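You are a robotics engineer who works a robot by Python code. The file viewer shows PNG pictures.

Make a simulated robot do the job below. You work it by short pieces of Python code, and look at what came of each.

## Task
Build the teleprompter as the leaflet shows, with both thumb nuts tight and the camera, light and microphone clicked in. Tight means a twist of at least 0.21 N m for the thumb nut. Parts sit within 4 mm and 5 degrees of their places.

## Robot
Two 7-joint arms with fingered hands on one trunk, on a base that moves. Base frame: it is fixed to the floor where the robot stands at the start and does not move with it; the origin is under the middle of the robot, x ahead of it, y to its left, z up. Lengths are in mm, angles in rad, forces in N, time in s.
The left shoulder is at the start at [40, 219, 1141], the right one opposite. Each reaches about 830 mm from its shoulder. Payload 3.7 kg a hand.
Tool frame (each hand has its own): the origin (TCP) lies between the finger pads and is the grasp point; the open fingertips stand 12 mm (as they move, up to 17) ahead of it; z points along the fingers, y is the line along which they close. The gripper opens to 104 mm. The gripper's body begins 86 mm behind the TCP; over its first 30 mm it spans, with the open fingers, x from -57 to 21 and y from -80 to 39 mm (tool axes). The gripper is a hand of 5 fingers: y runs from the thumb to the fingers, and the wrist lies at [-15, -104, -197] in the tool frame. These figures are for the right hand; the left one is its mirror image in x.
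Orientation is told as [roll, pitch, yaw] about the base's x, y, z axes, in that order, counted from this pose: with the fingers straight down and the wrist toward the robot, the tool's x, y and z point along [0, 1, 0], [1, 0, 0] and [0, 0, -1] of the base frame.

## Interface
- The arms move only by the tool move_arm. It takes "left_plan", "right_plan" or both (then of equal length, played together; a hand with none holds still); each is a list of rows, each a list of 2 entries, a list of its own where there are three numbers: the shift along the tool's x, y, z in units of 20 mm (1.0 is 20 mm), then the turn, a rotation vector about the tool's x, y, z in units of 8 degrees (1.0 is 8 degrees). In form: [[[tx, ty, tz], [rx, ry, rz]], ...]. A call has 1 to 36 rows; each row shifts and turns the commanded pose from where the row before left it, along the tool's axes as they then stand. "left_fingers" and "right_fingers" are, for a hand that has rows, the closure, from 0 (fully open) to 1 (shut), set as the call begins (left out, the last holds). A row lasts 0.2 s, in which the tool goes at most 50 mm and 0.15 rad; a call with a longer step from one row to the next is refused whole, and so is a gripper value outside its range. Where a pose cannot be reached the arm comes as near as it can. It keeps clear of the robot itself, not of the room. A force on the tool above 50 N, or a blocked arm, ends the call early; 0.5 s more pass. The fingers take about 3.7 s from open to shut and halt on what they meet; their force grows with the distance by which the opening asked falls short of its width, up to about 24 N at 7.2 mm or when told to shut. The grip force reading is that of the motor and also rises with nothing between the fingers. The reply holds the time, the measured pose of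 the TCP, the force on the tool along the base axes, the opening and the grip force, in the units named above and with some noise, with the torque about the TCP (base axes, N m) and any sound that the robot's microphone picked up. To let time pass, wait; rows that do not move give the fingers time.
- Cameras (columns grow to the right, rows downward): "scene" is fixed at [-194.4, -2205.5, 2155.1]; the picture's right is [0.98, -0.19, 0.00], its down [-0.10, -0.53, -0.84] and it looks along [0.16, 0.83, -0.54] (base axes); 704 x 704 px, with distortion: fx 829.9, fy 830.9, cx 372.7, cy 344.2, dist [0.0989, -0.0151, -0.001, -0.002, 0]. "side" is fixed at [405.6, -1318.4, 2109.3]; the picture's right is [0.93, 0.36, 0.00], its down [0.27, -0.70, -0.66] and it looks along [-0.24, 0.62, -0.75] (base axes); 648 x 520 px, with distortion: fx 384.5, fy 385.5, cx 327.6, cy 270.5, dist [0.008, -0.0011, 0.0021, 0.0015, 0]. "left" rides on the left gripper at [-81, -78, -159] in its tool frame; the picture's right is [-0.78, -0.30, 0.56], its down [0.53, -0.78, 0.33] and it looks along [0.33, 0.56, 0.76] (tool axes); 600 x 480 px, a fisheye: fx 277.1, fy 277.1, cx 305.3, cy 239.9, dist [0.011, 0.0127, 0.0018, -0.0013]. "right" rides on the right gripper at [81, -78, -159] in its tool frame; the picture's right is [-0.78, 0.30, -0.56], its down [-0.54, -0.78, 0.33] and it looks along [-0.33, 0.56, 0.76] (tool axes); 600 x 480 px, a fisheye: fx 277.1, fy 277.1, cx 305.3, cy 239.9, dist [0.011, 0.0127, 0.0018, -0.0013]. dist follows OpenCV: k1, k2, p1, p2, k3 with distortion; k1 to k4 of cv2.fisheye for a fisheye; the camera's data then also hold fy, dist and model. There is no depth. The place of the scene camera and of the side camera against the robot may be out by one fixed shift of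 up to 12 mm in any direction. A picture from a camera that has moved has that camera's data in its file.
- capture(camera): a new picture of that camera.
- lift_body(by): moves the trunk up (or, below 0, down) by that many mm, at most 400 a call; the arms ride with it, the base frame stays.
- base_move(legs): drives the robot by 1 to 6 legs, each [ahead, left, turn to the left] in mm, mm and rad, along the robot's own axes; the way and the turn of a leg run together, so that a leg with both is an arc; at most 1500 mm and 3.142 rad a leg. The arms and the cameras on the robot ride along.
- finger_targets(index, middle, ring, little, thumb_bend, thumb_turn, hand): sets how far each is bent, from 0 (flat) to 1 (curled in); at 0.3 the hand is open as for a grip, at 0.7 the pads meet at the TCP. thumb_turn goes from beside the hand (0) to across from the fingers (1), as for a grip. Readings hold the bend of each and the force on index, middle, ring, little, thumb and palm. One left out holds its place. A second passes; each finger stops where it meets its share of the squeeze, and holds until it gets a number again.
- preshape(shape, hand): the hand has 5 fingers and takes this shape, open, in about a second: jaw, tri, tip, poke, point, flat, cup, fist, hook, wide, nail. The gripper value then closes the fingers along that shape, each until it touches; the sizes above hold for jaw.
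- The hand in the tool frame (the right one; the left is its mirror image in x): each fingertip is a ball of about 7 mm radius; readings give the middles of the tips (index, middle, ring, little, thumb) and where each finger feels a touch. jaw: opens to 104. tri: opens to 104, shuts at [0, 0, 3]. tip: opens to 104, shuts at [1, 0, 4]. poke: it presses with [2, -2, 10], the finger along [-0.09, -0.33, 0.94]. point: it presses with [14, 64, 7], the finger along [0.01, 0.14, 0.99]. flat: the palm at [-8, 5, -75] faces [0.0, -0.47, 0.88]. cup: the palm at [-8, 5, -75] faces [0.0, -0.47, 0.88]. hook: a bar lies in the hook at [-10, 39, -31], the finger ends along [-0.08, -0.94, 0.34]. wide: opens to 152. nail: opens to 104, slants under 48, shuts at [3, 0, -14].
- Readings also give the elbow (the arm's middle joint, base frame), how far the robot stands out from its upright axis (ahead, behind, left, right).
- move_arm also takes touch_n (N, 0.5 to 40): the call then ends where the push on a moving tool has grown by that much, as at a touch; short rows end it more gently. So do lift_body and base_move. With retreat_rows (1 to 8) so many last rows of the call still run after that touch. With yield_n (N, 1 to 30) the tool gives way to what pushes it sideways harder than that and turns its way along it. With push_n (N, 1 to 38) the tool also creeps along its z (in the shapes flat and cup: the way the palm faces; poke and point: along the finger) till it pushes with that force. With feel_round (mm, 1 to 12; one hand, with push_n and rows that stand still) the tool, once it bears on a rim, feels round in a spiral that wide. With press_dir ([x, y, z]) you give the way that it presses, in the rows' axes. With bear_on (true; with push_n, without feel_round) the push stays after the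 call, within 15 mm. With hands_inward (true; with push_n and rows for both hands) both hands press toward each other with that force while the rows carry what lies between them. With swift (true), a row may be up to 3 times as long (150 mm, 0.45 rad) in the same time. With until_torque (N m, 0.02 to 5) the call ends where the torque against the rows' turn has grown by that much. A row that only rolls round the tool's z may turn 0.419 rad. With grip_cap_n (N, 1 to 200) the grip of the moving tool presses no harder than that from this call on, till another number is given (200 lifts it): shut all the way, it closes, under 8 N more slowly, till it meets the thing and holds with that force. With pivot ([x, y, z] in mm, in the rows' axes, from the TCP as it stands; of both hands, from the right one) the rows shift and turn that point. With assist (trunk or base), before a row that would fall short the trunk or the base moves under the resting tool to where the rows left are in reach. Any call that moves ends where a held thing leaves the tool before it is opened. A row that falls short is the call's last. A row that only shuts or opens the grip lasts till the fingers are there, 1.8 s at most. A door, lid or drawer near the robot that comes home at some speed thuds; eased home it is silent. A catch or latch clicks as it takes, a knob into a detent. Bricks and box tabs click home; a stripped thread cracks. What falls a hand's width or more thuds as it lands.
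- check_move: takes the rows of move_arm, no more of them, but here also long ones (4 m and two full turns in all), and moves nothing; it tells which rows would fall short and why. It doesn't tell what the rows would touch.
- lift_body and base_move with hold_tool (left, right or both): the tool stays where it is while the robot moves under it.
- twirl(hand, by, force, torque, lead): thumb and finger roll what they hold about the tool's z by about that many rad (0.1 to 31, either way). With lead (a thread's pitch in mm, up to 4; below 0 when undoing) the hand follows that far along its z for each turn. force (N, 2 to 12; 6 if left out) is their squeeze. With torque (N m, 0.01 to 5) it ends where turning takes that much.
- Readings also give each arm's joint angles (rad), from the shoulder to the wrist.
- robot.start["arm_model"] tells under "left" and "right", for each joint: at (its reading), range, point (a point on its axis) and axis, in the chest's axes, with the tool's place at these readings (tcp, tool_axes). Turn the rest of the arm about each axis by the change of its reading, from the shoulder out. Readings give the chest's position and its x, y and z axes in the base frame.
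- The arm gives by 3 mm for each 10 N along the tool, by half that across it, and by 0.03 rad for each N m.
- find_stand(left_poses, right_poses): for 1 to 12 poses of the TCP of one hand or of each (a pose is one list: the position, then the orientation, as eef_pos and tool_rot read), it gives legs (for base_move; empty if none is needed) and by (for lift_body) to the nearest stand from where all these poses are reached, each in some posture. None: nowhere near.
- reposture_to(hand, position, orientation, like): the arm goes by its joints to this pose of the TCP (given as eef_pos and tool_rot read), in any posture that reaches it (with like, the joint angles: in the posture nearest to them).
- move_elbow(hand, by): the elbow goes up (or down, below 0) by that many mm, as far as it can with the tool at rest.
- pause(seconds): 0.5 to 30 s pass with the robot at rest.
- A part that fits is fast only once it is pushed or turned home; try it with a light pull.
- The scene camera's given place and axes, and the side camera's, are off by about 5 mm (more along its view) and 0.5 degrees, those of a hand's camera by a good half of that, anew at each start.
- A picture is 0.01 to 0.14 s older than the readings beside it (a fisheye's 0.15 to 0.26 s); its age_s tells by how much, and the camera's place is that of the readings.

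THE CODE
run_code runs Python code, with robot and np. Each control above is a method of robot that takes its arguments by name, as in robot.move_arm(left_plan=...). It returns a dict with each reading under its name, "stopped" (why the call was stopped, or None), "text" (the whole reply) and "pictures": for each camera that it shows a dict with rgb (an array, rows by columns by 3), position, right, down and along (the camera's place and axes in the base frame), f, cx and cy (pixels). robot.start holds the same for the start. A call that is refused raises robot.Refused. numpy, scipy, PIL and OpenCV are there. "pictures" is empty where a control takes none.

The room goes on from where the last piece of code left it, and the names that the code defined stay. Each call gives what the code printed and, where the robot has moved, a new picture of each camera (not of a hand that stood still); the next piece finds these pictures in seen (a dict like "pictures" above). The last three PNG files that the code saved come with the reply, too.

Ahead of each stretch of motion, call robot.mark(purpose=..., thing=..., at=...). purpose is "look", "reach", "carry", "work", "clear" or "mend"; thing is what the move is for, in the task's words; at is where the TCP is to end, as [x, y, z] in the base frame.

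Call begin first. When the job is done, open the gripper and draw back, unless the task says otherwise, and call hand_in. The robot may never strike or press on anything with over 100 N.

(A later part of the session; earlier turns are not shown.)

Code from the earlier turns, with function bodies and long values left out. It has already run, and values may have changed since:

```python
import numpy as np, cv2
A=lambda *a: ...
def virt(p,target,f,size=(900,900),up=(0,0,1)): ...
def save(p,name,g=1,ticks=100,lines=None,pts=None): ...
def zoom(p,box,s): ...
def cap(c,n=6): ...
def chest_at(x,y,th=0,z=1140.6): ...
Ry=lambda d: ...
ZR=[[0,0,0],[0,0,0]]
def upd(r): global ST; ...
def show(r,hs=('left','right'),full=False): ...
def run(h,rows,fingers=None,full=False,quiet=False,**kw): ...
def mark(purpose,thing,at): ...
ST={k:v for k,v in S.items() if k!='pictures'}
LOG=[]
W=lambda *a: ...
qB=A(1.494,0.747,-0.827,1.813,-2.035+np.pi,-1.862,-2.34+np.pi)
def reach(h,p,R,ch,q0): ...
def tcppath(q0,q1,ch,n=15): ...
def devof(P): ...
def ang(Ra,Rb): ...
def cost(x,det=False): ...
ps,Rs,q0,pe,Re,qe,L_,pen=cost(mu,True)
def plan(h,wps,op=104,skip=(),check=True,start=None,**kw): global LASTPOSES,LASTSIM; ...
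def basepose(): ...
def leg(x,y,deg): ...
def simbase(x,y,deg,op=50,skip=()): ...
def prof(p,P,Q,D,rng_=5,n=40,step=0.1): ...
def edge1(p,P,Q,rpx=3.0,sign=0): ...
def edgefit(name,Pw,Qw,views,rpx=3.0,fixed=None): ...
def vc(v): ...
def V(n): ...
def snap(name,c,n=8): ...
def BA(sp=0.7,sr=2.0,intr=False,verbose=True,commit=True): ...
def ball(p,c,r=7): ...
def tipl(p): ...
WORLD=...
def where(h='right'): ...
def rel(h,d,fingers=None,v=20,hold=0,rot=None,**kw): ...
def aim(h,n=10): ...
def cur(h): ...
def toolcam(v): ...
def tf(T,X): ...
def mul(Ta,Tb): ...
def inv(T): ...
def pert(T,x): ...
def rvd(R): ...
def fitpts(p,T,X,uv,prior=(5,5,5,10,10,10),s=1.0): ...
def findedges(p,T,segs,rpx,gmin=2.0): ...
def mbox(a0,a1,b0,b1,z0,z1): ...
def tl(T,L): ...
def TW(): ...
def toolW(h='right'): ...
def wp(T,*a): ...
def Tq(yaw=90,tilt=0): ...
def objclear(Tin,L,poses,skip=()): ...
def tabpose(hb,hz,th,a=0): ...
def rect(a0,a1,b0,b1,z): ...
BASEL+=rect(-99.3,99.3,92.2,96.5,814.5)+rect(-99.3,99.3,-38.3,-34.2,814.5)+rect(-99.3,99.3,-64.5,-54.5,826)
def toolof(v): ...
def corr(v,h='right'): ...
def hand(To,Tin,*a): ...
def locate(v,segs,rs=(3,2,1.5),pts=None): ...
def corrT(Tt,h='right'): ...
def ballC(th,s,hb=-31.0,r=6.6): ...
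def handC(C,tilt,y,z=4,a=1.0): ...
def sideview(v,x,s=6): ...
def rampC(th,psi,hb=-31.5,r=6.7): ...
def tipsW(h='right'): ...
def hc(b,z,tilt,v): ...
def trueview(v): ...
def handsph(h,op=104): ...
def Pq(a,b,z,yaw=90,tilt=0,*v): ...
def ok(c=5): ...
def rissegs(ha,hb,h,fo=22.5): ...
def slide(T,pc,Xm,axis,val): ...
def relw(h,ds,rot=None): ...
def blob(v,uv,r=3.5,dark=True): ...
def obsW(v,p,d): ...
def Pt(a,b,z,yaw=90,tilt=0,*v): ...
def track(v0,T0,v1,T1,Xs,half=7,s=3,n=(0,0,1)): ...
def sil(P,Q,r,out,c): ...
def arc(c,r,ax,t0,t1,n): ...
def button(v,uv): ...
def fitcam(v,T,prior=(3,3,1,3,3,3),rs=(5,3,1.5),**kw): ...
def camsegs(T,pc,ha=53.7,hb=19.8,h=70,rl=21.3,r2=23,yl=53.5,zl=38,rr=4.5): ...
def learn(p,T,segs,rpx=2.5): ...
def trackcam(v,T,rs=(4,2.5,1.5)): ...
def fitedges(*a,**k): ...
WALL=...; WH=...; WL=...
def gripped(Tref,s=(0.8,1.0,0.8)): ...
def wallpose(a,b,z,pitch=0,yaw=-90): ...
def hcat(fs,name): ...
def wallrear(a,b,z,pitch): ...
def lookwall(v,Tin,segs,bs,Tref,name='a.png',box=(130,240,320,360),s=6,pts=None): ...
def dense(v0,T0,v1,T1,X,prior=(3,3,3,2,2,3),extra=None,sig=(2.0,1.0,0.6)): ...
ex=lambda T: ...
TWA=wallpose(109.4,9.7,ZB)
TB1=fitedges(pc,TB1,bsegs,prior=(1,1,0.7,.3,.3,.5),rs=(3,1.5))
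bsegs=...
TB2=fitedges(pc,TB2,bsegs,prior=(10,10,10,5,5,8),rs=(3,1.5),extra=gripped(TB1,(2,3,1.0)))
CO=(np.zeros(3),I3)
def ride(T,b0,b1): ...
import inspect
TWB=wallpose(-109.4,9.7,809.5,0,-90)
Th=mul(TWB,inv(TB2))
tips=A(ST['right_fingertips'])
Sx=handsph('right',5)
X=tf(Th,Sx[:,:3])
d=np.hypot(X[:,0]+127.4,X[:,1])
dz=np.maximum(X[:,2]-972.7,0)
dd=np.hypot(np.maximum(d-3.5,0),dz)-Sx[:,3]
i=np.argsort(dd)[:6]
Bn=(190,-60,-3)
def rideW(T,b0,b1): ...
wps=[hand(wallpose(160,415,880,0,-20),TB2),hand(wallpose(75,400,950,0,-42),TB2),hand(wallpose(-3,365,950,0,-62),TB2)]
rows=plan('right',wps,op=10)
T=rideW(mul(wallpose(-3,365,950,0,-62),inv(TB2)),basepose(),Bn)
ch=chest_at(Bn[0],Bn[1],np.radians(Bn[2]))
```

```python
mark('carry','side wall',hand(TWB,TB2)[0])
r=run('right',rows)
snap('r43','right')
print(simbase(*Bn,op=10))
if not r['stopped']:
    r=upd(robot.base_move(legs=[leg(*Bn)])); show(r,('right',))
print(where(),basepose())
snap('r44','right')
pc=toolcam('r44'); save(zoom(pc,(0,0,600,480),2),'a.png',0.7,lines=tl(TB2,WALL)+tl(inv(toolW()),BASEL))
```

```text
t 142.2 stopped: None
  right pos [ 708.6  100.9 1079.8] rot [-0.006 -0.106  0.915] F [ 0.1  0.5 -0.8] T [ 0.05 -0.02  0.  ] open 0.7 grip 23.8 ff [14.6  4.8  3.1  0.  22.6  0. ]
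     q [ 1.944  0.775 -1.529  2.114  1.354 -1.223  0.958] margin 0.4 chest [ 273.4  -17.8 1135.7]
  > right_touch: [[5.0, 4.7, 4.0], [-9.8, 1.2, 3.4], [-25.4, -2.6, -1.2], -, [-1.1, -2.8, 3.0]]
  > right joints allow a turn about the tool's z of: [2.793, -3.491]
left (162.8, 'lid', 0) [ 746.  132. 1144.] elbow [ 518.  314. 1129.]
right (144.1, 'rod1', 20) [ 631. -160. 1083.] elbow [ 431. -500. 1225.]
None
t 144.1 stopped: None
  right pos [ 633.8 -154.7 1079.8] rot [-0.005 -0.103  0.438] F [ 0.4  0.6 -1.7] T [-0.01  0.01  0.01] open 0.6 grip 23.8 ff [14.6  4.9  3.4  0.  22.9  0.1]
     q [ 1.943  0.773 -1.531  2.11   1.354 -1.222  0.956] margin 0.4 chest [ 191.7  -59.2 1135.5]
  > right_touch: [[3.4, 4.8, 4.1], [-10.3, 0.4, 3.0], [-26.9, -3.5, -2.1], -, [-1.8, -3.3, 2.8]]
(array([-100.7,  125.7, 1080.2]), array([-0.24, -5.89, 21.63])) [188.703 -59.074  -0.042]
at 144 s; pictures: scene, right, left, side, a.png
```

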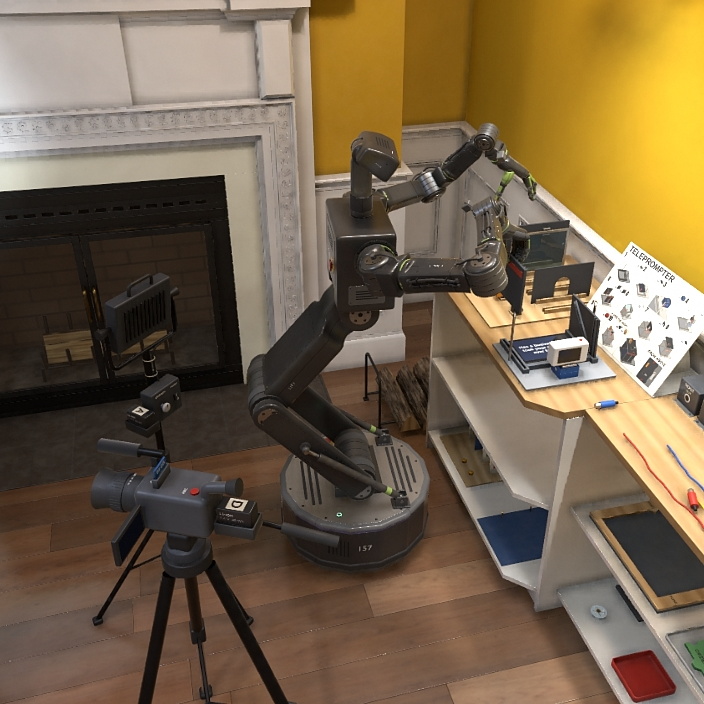

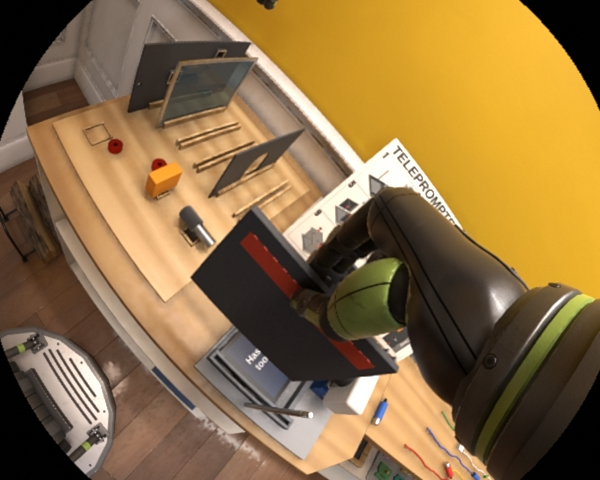

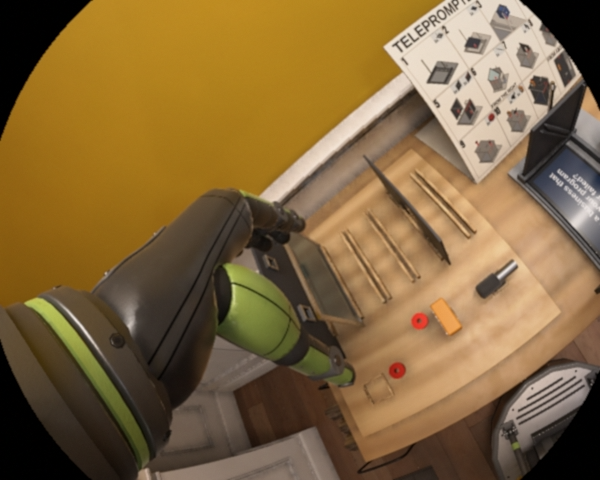

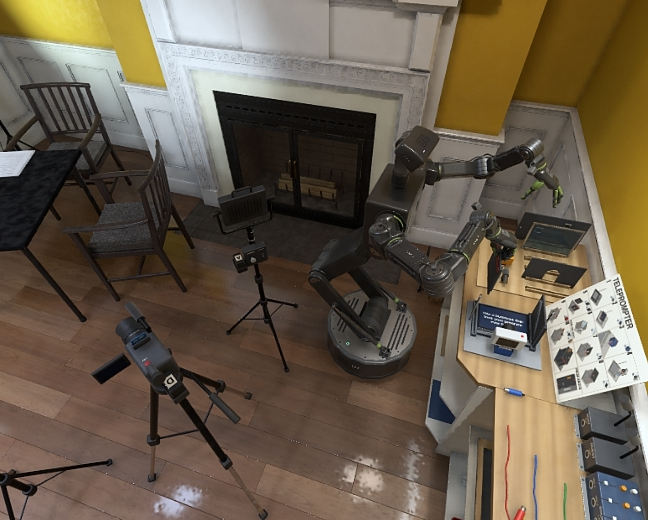

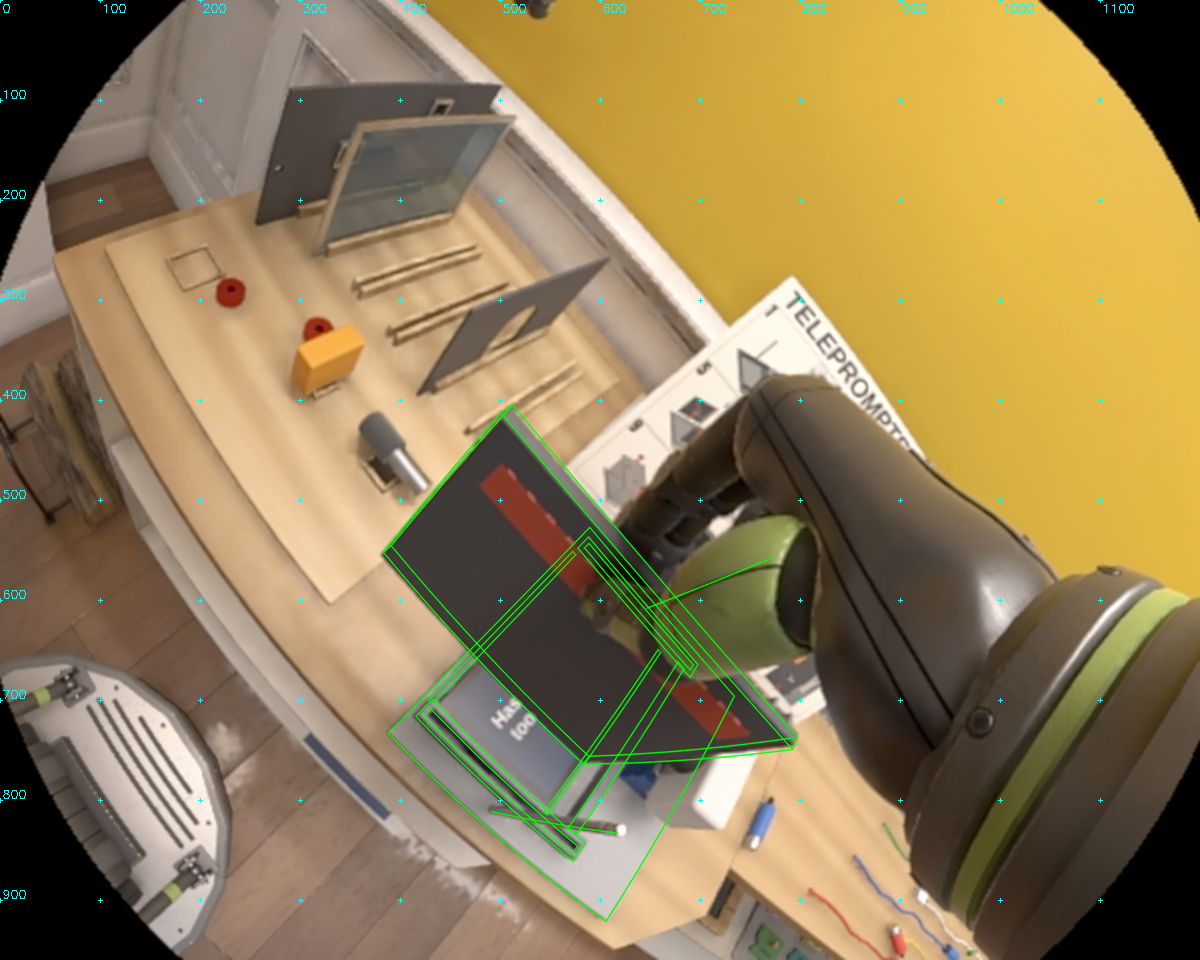

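```python
snap('l3','left')
TB3=fitedges(pc,TB2,bsegs,prior=(3,3,3,3,3,3),rs=(3,2,1.5),extra=gripped(TB2))
def wallfront(a,b,z,pitch,lean=0):
    R=Ry(lean)@wallpose(0,0,0,-pitch)[1]; return (A(a,b,z)-R@A(-WL,0,0),R)
T=wallfront(-109,90,837,2.0); print(tf(T,[(-WL,0,0),(WL,0,0),(0,0,WH)]))
def rodclear(poses,op=5):
    out=[]
    for p,R in poses:
        Th=mul(inv(TW()),(p,R)); Sx=handsph('right',op); X=tf(Th,Sx[:,:3]); m=[]
        for a in(-127.4,127.4):
            d=np.hypot(X[:,0]-a,X[:,1]); dz=np.maximum(X[:,2]-972.7,0); m.append((np.hypot(np.maximum(d-3.5,0),dz)-Sx[:,3]).min())
        out.append(round(min(m),1))
    return out
rows=plan('right',[hand(wallfront(-106,125,880,2),TB3),hand(T,TB3,15)],op=5,skip=('rod1',)); print(rodclear(LASTPOSES)); print(objclear(TB3,WALL,LASTPOSES))
```

```text
edgefit dx [ 0.36 -0.44 -0.45 -0.45  0.29  1.37] sd [0.2  0.17 0.33 0.08 0.14 0.13] n 68 rms 0.14 per seg [-0.0, 0.0, -0.1, 0.0, -0.0, 0.1]
[[-109.      90.     837.   ]
 [-109.     -72.301  842.668]
 [-109.      13.899  984.446]]
right rows 9 clear (98.2, 'cam', 30, 8) ikerr 0.0 margin 0.27 q [ 1.61  1.1  -1.54  2.25  1.08 -1.09  0.82]
check: every row is in reach
[np.float64(139.4), np.float64(118.2), np.float64(88.1), np.float64(63.9), np.float64(47.1), np.float64(34.9), np.float64(22.9), np.float64(15.1), np.float64(12.4)]
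object clear {'rod1': (12.7, 8), 'railN': (13.0, 8), 'cross': (17.4, 8), 'base': (27.5, 8), 'rimF': (23.4, 8), 'tablet': (22.0, 8), 'table': (33.5, 8)}
12.7
at 144 s; pictures: scene, side
```

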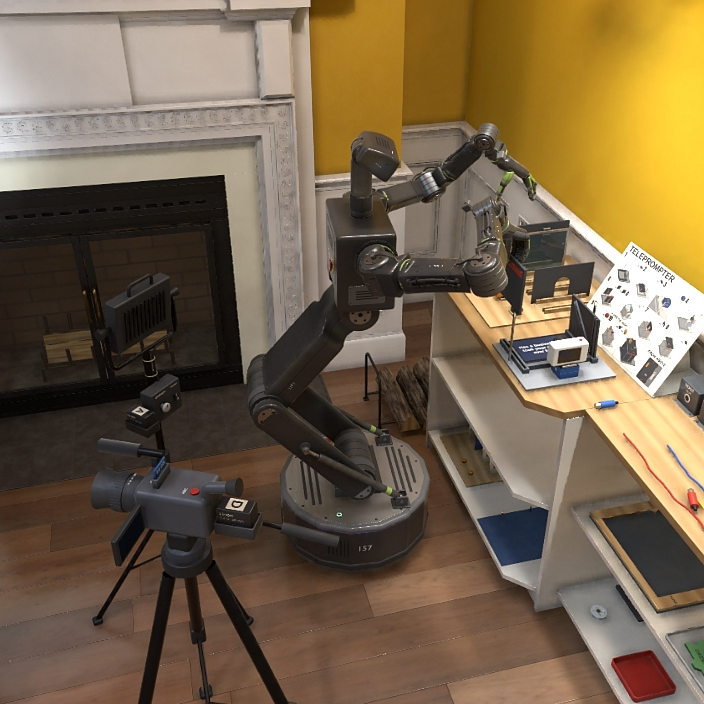

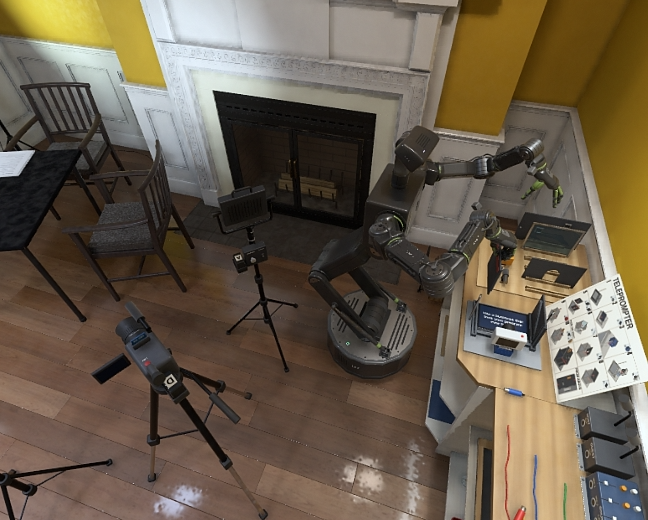

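```python
r=run('right',rows+[ZR]); print(where())
snap('r45','right'); snap('l4','left'); snap('s7','scene'); snap('d7','side')
pc=toolcam('r45'); save(zoom(pc,(120,160,480,480),3),'a.png',0.6,lines=tl(TB3,WALL)+tl(inv(toolW()),BASEL)); save(zoom(pc,(120,160,480,480),3),'b.png',0.55)
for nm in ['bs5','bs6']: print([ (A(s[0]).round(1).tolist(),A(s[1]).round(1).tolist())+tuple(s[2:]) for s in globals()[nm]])
```

```text
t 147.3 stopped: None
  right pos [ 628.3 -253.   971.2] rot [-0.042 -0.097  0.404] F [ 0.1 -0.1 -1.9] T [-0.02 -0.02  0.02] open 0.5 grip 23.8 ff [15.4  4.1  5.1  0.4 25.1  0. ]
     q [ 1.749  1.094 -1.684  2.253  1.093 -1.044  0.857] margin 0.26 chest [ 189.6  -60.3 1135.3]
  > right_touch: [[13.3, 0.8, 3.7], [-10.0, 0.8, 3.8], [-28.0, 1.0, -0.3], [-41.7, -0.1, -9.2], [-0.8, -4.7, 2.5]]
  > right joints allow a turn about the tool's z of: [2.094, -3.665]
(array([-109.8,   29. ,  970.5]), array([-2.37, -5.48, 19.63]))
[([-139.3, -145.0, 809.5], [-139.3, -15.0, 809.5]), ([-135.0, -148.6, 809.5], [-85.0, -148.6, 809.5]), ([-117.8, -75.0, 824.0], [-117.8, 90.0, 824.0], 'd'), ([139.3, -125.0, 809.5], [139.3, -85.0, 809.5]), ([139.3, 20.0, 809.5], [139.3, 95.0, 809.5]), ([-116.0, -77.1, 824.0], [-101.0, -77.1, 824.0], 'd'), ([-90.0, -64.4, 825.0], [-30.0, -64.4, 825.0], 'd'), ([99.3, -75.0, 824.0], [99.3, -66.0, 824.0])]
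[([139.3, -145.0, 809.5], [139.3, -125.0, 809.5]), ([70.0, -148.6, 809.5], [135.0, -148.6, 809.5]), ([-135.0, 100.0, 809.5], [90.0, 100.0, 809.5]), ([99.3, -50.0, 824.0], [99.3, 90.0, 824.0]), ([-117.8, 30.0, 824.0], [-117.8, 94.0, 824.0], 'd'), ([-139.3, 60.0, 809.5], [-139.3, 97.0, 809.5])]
at 147 s; pictures: scene, right, side, a.png, b.png
```

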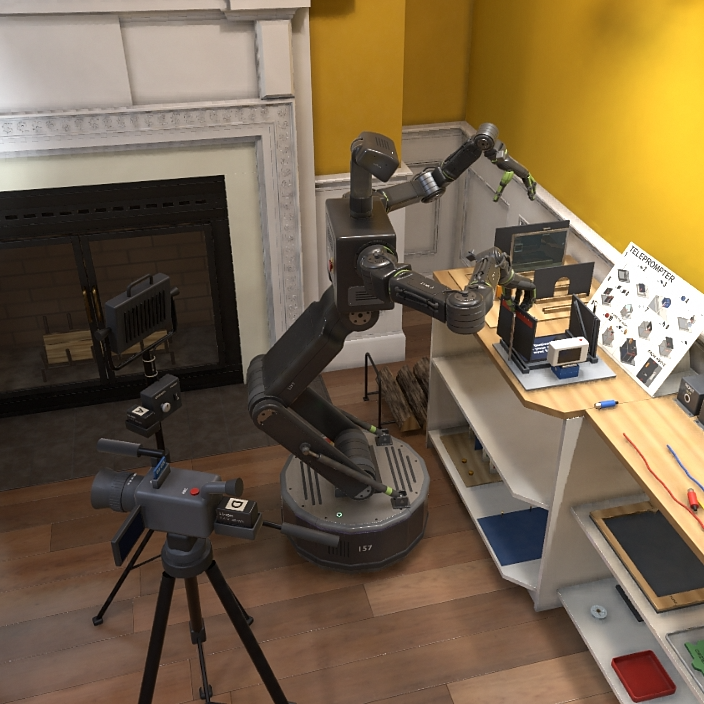

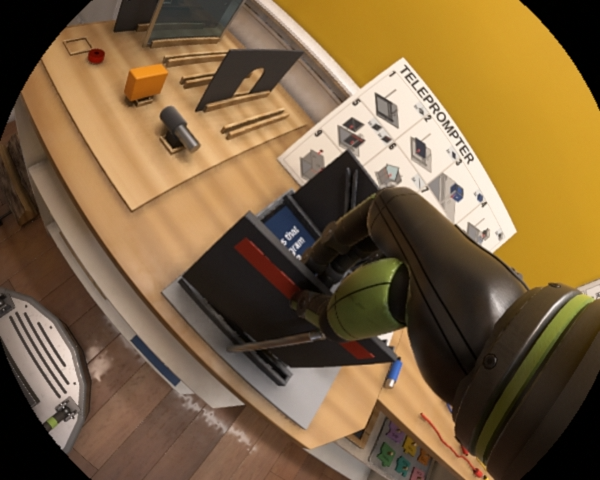

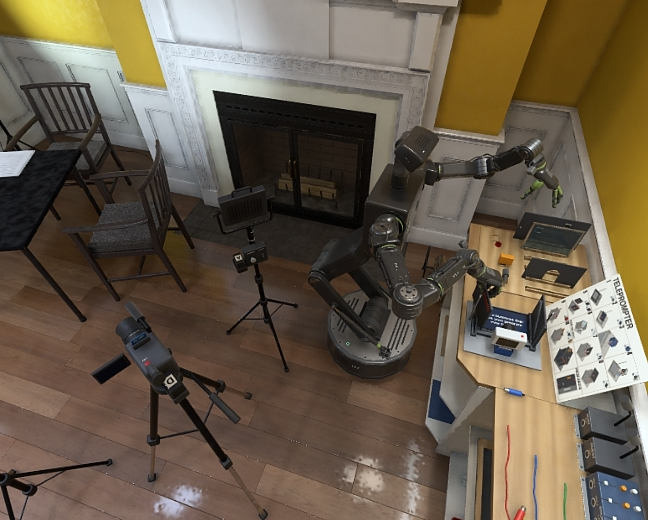

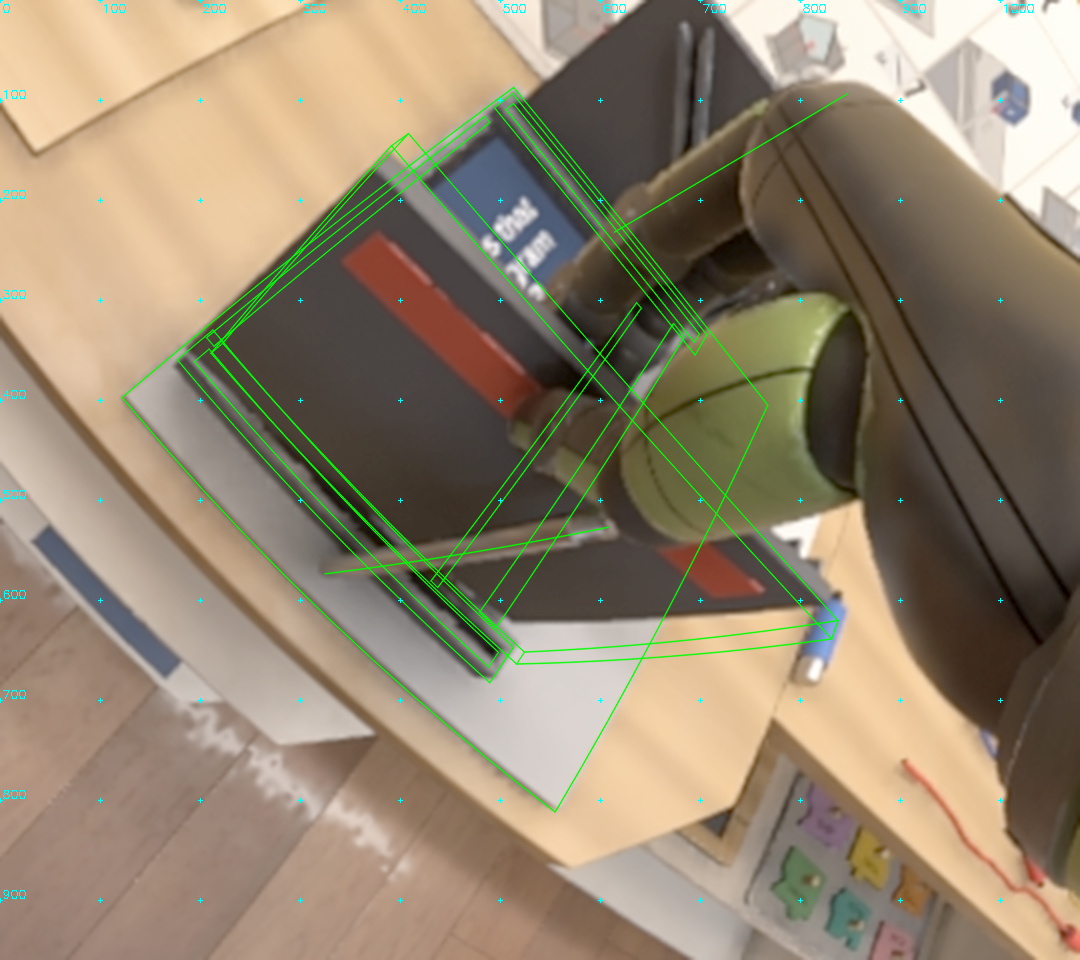

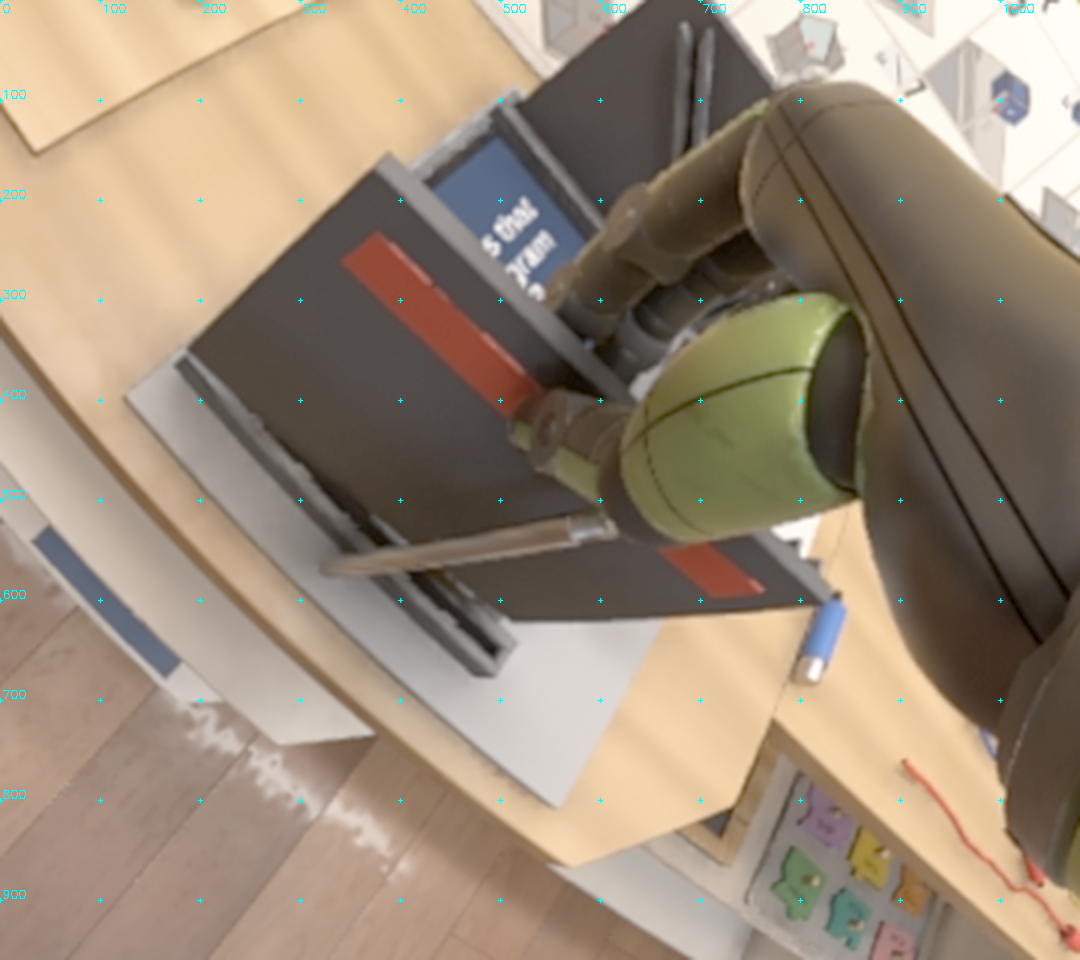

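```python
z=zoom(pc,(120,160,480,480),3)
T=fitpts(z,TB3,[(-WL,-3,WH),(-WL,3,WH),(-WL,-3,0),(WL,-3,0),(WL,-3,WH)],[(377,171),(388,153),(187,350),(510,620),(820,604)],s=3,prior=(10,10,5,10,10,10))
TB4=fitedges(pc,T,bsegs,prior=(3,3,3,3,3,3),rs=(2.5,2,1.5),extra=gripped(TB3,(1.5,1.5,1.5)))
print('tcp in wall',inv(TB4)[0],inv(TB3)[0])
bs7=[((-139.3,-145,809.5),(-139.3,97,809.5)),((-136,-148.6,809.5),(-60,-148.6,809.5)),((-137,100,809.5),(-118,100,809.5)),((-117.8,-75,824),(-117.8,-12,824),'d'),((-117.8,12,824),(-117.8,90,824),'d'),((-116,-77.1,824),(-101,-77.1,824),'d')]
Tt=locate('r45',bs7)
Tw=mul(Tt,TB4); print(tf(Tw,[(-WL,0,0),(WL,0,0),(0,0,WH)]).round(1),rvd(Tw[1]@TWB[1].T))
save(z,'a.png',0.6,lines=tl(TB4,WALL)+tl(inv(Tt),BASEL))
for v,f,n in [('s7',7000,'b.png'),('d7',5000,'c.png')]:
    q=virt(V(v),W(0,0,890),f,(1000,700)); save(q,n,0.6,lines=tl(mul(TW(),Tw),WALL)+tl(TW(),BASEL)+tl(mul(TW(),TWA),WALL))
```

```text
dx [-7.64  4.55 -3.66  1.03  3.39  7.74] res [-2.3 -0.5  2.3  1.1 -0.4 -1.2  0.4  1.3  0.5 -0.6]
edgefit dx [-0.7  -1.28  2.87  0.07 -0.16  0.07] sd [0.24 0.22 0.46 0.1  0.14 0.14] n 63 rms 0.32 per seg [0.0, 0.0, -0.0, -0.1, -0.0, 0.1]
tcp in wall [-15.317  -0.216 131.253] [-15.544  -1.201 131.065]
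edgefit dx [-0.69  1.22  0.25 -0.07 -0.18 -0.05] sd [0.72 0.66 0.81 0.23 0.23 0.09] n 45 rms 0.44 per seg [-0.0, -0.1, -0.1, 0.0, 0.8, 0.9]
[[-118.2   98.   841.1]
 [ -96.5  -62.9  837.1]
 [-109.1   13.7  983.7]] [ 1.473 -0.781  7.695]
at 147 s; pictures: a.png, b.png, c.png
```

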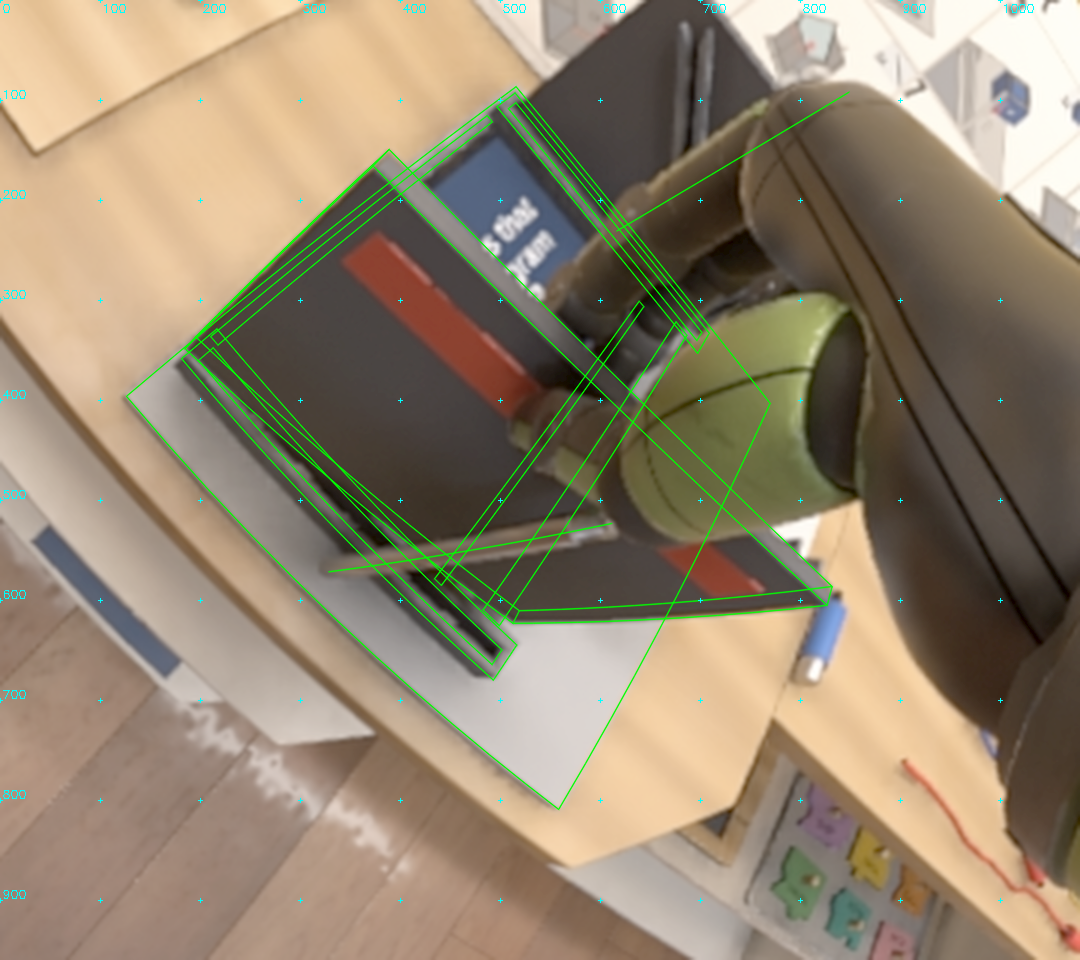

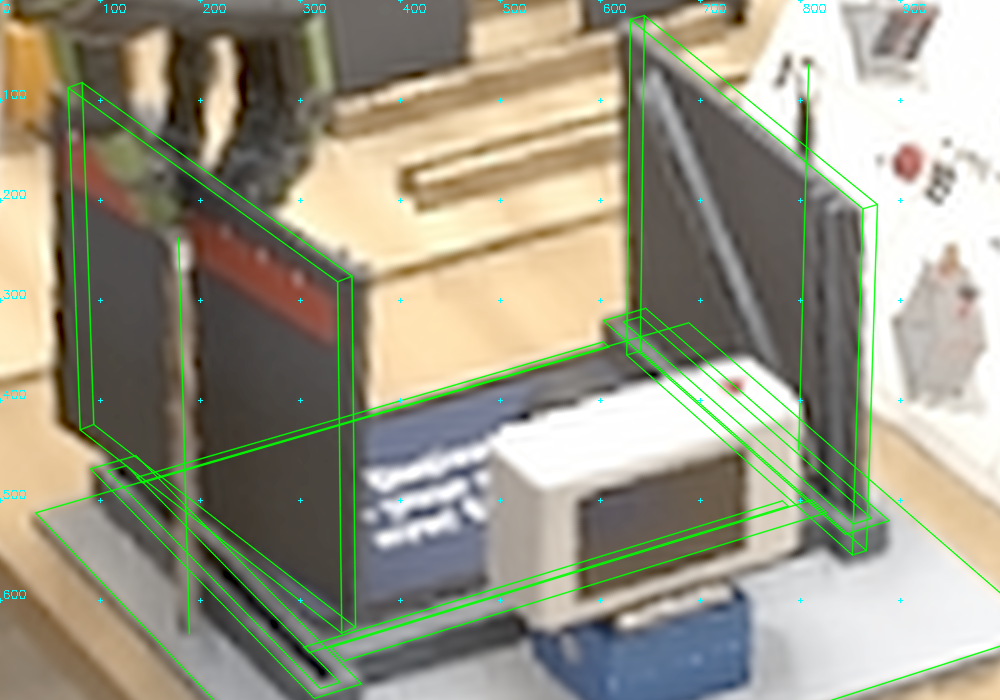

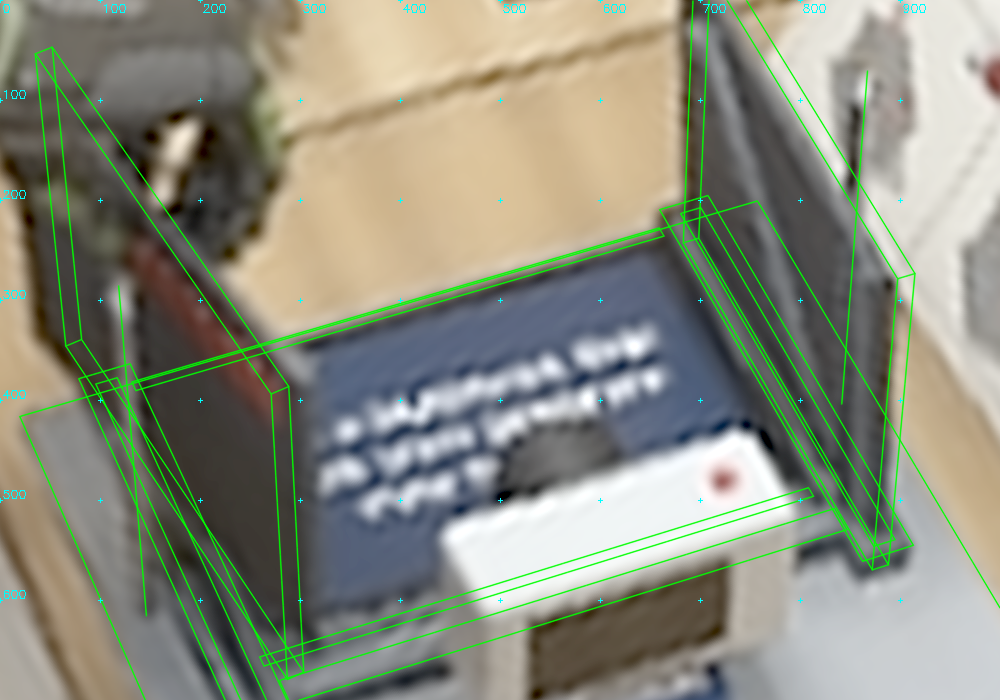

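```python
r=upd(robot.pause(seconds=0.6)); show(r,('right',),True)
ps=[robot.capture(camera='right') for i in range(3)]; print([p['t'] for p in ps],[p['pictures']['right']['age_s'] for p in ps])
snap('r46','right'); snap('s8','scene')
pc=toolcam('r46'); z=zoom(pc,(120,160,480,480),3); save(z,'a.png',0.6,lines=tl(TB4,WALL))
q=virt(V('s8'),W(0,0,890),7000,(1000,700)); save(q,'b.png',0.6,lines=tl(mul(TW(),Tw),WALL))
```

```text
t 147.9 stopped: None
  right pos [ 628.3 -253.   971.2] rot [-0.042 -0.097  0.404] F [-0.1  0.1 -1.3] T [ 0.01  0.02 -0.01] open 0.3 grip 24.0 ff [12.2  5.3  3.3  0.  20.9  0.1]
     q [ 1.749  1.094 -1.682  2.253  1.094 -1.044  0.857] margin 0.26 chest [ 189.6  -60.3 1135.3]
     tips [[6.7, 8.2, 3.9], [-10.7, 5.6, 3.2], [-26.9, 4.3, -0.7], [-40.6, 3.8, -11.6], [-0.3, -8.1, 3.2]] bend [0.7  0.7  0.71 0.71 0.69 1.  ]
  > left_mean force: [0.05, 0.06, -0.19]
  > right_mean force: [0.08, -0.04, -1.62]
  > right_touch: [[7.7, 4.0, 4.5], [-10.0, 0.9, 3.2], [-26.0, -0.3, -1.0], -, [-1.0, -4.3, 2.6]]
Traceback (most recent call last):
  File "code84", line 2, in <module>
    ps=[robot.capture(camera='right') for i in range(3)]; print([p['t'] for p in ps],[p['pictures']['right']['age_s'] for p in ps])
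                                                                 ~^^^^^
KeyError: 't'
at 148 s; pictures: scene, side
```

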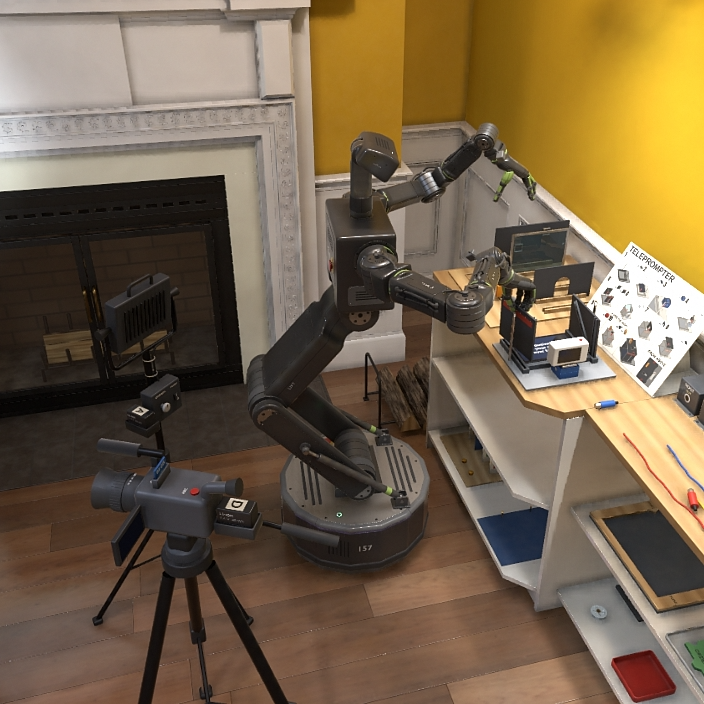

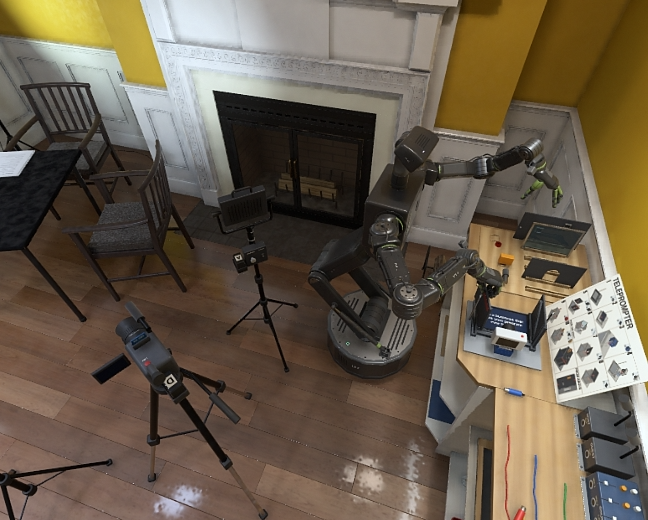

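```python
snap('r46','right'); snap('s8','scene')
pc=toolcam('r46'); z=zoom(pc,(120,160,480,480),3); save(z,'a.png',0.6,lines=tl(TB4,WALL))
q=virt(V('s8'),W(0,0,890),7000,(1000,700)); save(q,'b.png',0.6,lines=tl(mul(TW(),Tw),WALL))
for L in LOG[-5:]: print(L['t'],L.get('right_fingertips'),L.get('right_finger forces'))
```

```text
139.1 [[2.7, 8.9, 3.1], [-11.1, 4.6, 3.1], [-27.8, 1.5, -1.5], [-42.0, 4.5, -12.3], [1.2, -6.9, 1.6]] [15.0, 4.6, 1.5, 0.1, 20.8, 0.0]
142.2 [[4.0, 8.7, 3.6], [-11.1, 4.6, 3.1], [-26.8, 0.3, 0.4], [-42.0, 4.5, -12.3], [1.2, -6.9, 1.6]] [14.6, 4.8, 3.1, 0.0, 22.6, 0.0]
144.1 [[2.7, 9.1, 4.3], [-11.3, 6.1, 3.0], [-26.6, 1.3, -1.4], [-42.0, 4.5, -12.3], [-0.8, -7.1, 2.0]] [14.6, 4.9, 3.4, 0.0, 22.9, 0.1]
147.3 [[13.7, 4.7, 3.1], [-9.9, 5.5, 4.1], [-27.7, 5.7, 0.0], [-42.0, 4.5, -12.3], [-0.5, -10.3, 3.1]] [15.4, 4.1, 5.1, 0.4, 25.1, 0.0]
147.9 [[6.7, 8.2, 3.9], [-10.7, 5.6, 3.2], [-26.9, 4.3, -0.7], [-40.6, 3.8, -11.6], [-0.3, -8.1, 3.2]] [12.2, 5.3, 3.3, 0.0, 20.9, 0.1]
at 148 s; pictures: a.png, b.png
```

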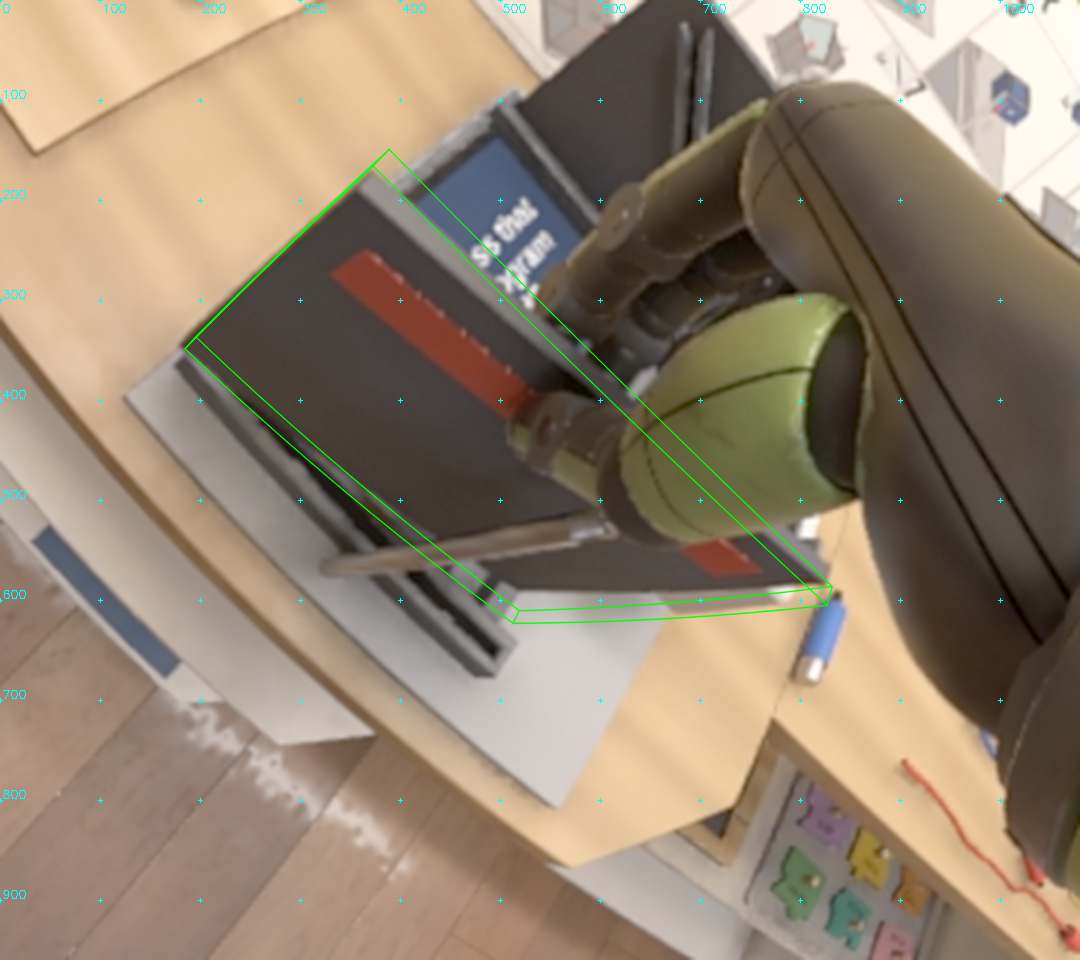

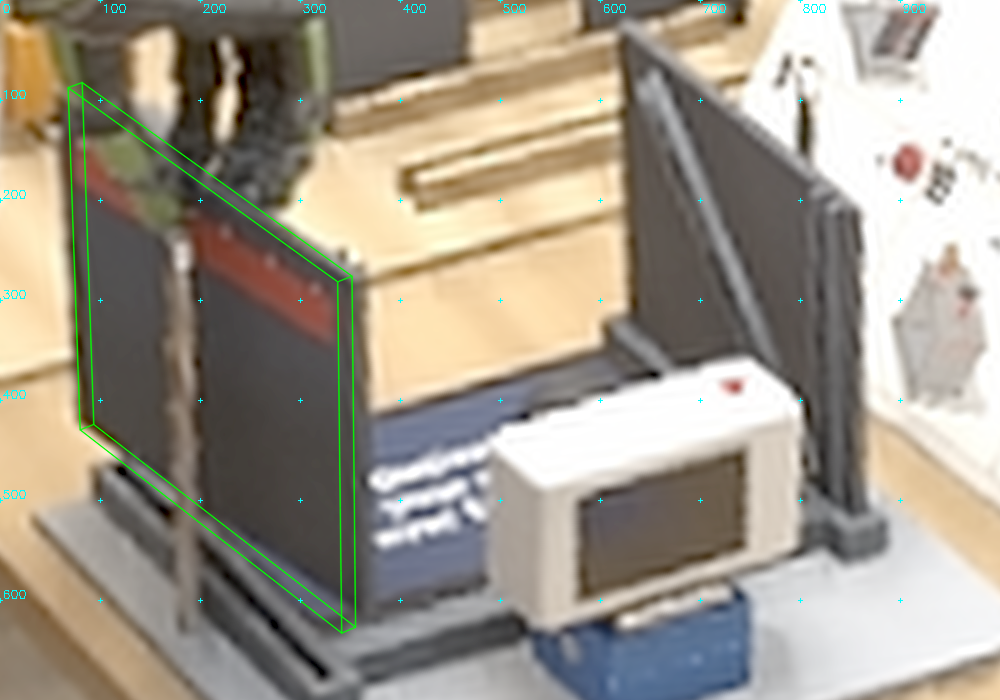

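```python
T=fitpts(z,TB4,[(-WL,-3,WH),(-WL,3,WH),(-WL,-3,0),(WL,-3,0),(WL,-3,WH)],[(357,190),(368,173),(188,344),(510,586),(820,585)],s=3,prior=(10,10,2,10,10,10))
TB5=fitedges(pc,T,bsegs,prior=(3,3,3,3,3,3),rs=(2.5,2,1.5),extra=gripped(TB3,(1.5,1.5,1.5)))
print('tcp in wall',inv(TB5)[0])
Tw=mul(Tt,TB5); print(tf(Tw,[(-WL,0,0),(WL,0,0),(0,0,WH)]).round(1),rvd(Tw[1]@TWB[1].T))
corrT(Tt); print(CO)
rows=plan('right',[hand(wallfront(-109.4,89.5,833,2.0),TB5,15)],op=5,skip=('rod1',),w=0.07); print(rodclear(LASTPOSES)); print(objclear(TB5,WALL,LASTPOSES))
r=run('right',rows+[ZR]*2,grip_cap_n=12,full=True)
snap('r47','right'); snap('s9','scene'); Tt=locate('r47',bs7)
pc=toolcam('r47'); z=zoom(pc,(120,160,480,480),3); save(z,'a.png',0.6,lines=tl(TB5,WALL)+tl(inv(Tt),BASEL))
q=virt(V('s9'),W(0,0,890),7000,(1000,700)); save(q,'b.png',0.6,lines=tl(mul(TW(),mul(Tt,TB5)),WALL))
```

```text
dx [-2.65  8.62 -3.1   3.26  1.16  4.61] res [-1.6  1.4  2.9 -1.4 -5.5 -2.8  6.9  2.1 -1.3  0.4]
edgefit dx [-1.23 -2.44  3.41 -0.6  -0.11  0.37] sd [0.29 0.21 0.55 0.09 0.15 0.13] n 62 rms 0.23 per seg [0.0, 0.0, -0.1, -0.0, -0.0, 0.1]
tcp in wall [-14.254   1.114 130.957]
[[-119.9  101.   842.6]
 [ -84.1  -57.3  836.3]
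 [-109.9   14.3  983.7]] [ 2.633 -3.442 12.653]
(array([0., 0., 0.]), array([[1., 0., 0.],
       [0., 1., 0.],
       [0., 0., 1.]]))
right rows 6 clear (95.5, 'cam', 30, 5) ikerr 0.0 margin 0.28 q [ 1.68  0.96 -1.59  2.22  1.02 -1.34  1.08]
check: every row is in reach
[np.float64(12.5), np.float64(12.8), np.float64(13.4), np.float64(14.0), np.float64(14.4), np.float64(14.5)]
object clear {'table': (29.5, 5), 'base': (23.5, 5), 'railN': (9.0, 5), 'rimF': (19.8, 5), 'cross': (10.1, 0), 'rod1': (12.3, 5), 'tablet': (18.5, 5), 'cam': (35.3, 0)}
9.0
t 149.6 stopped: None
  right pos [ 630.7 -253.7  966.9] rot [-0.104 -0.023  0.188] F [-0.1  0.4 -1.8] T [ 0.04 -0.01  0.01] open 0.0 grip 11.6 ff [6.3 2.7 0.5 0.  9.6 0. ]
     q [ 1.765  0.96  -1.686  2.239  1.04  -1.299  1.112] margin 0.27 chest [ 189.7  -60.2 1135.3]
     tips [[6.3, 7.6, 3.3], [-11.5, 6.9, 3.9], [-26.0, 6.9, -1.9], [-42.4, 5.3, -12.2], [-0.4, -9.2, 2.6]] bend [0.69 0.7  0.71 0.71 0.69 1.  ]
  > left_mean force: [0.25, 0.31, 0.22]
  > right_mean force: [-0.36, -0.31, -1.31]
  > right_touch: [[6.6, 2.6, 4.3], [-10.7, 1.4, 4.2], [-26.9, 0.0, -2.2], -, [-0.5, -3.5, 2.4]]
  > right joints allow a turn about the tool's z of: [2.269, -3.84]
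edgefit dx [ 0.12 -1.23  0.45 -0.07 -0.31 -0.8 ] sd [0.76 0.64 0.9  0.23 0.25 0.11] n 51 rms 0.53 per seg [-0.2, -0.2, 0.1, 0.8, -0.0, 0.9]
at 150 s; pictures: scene, right, side, a.png, b.png
```

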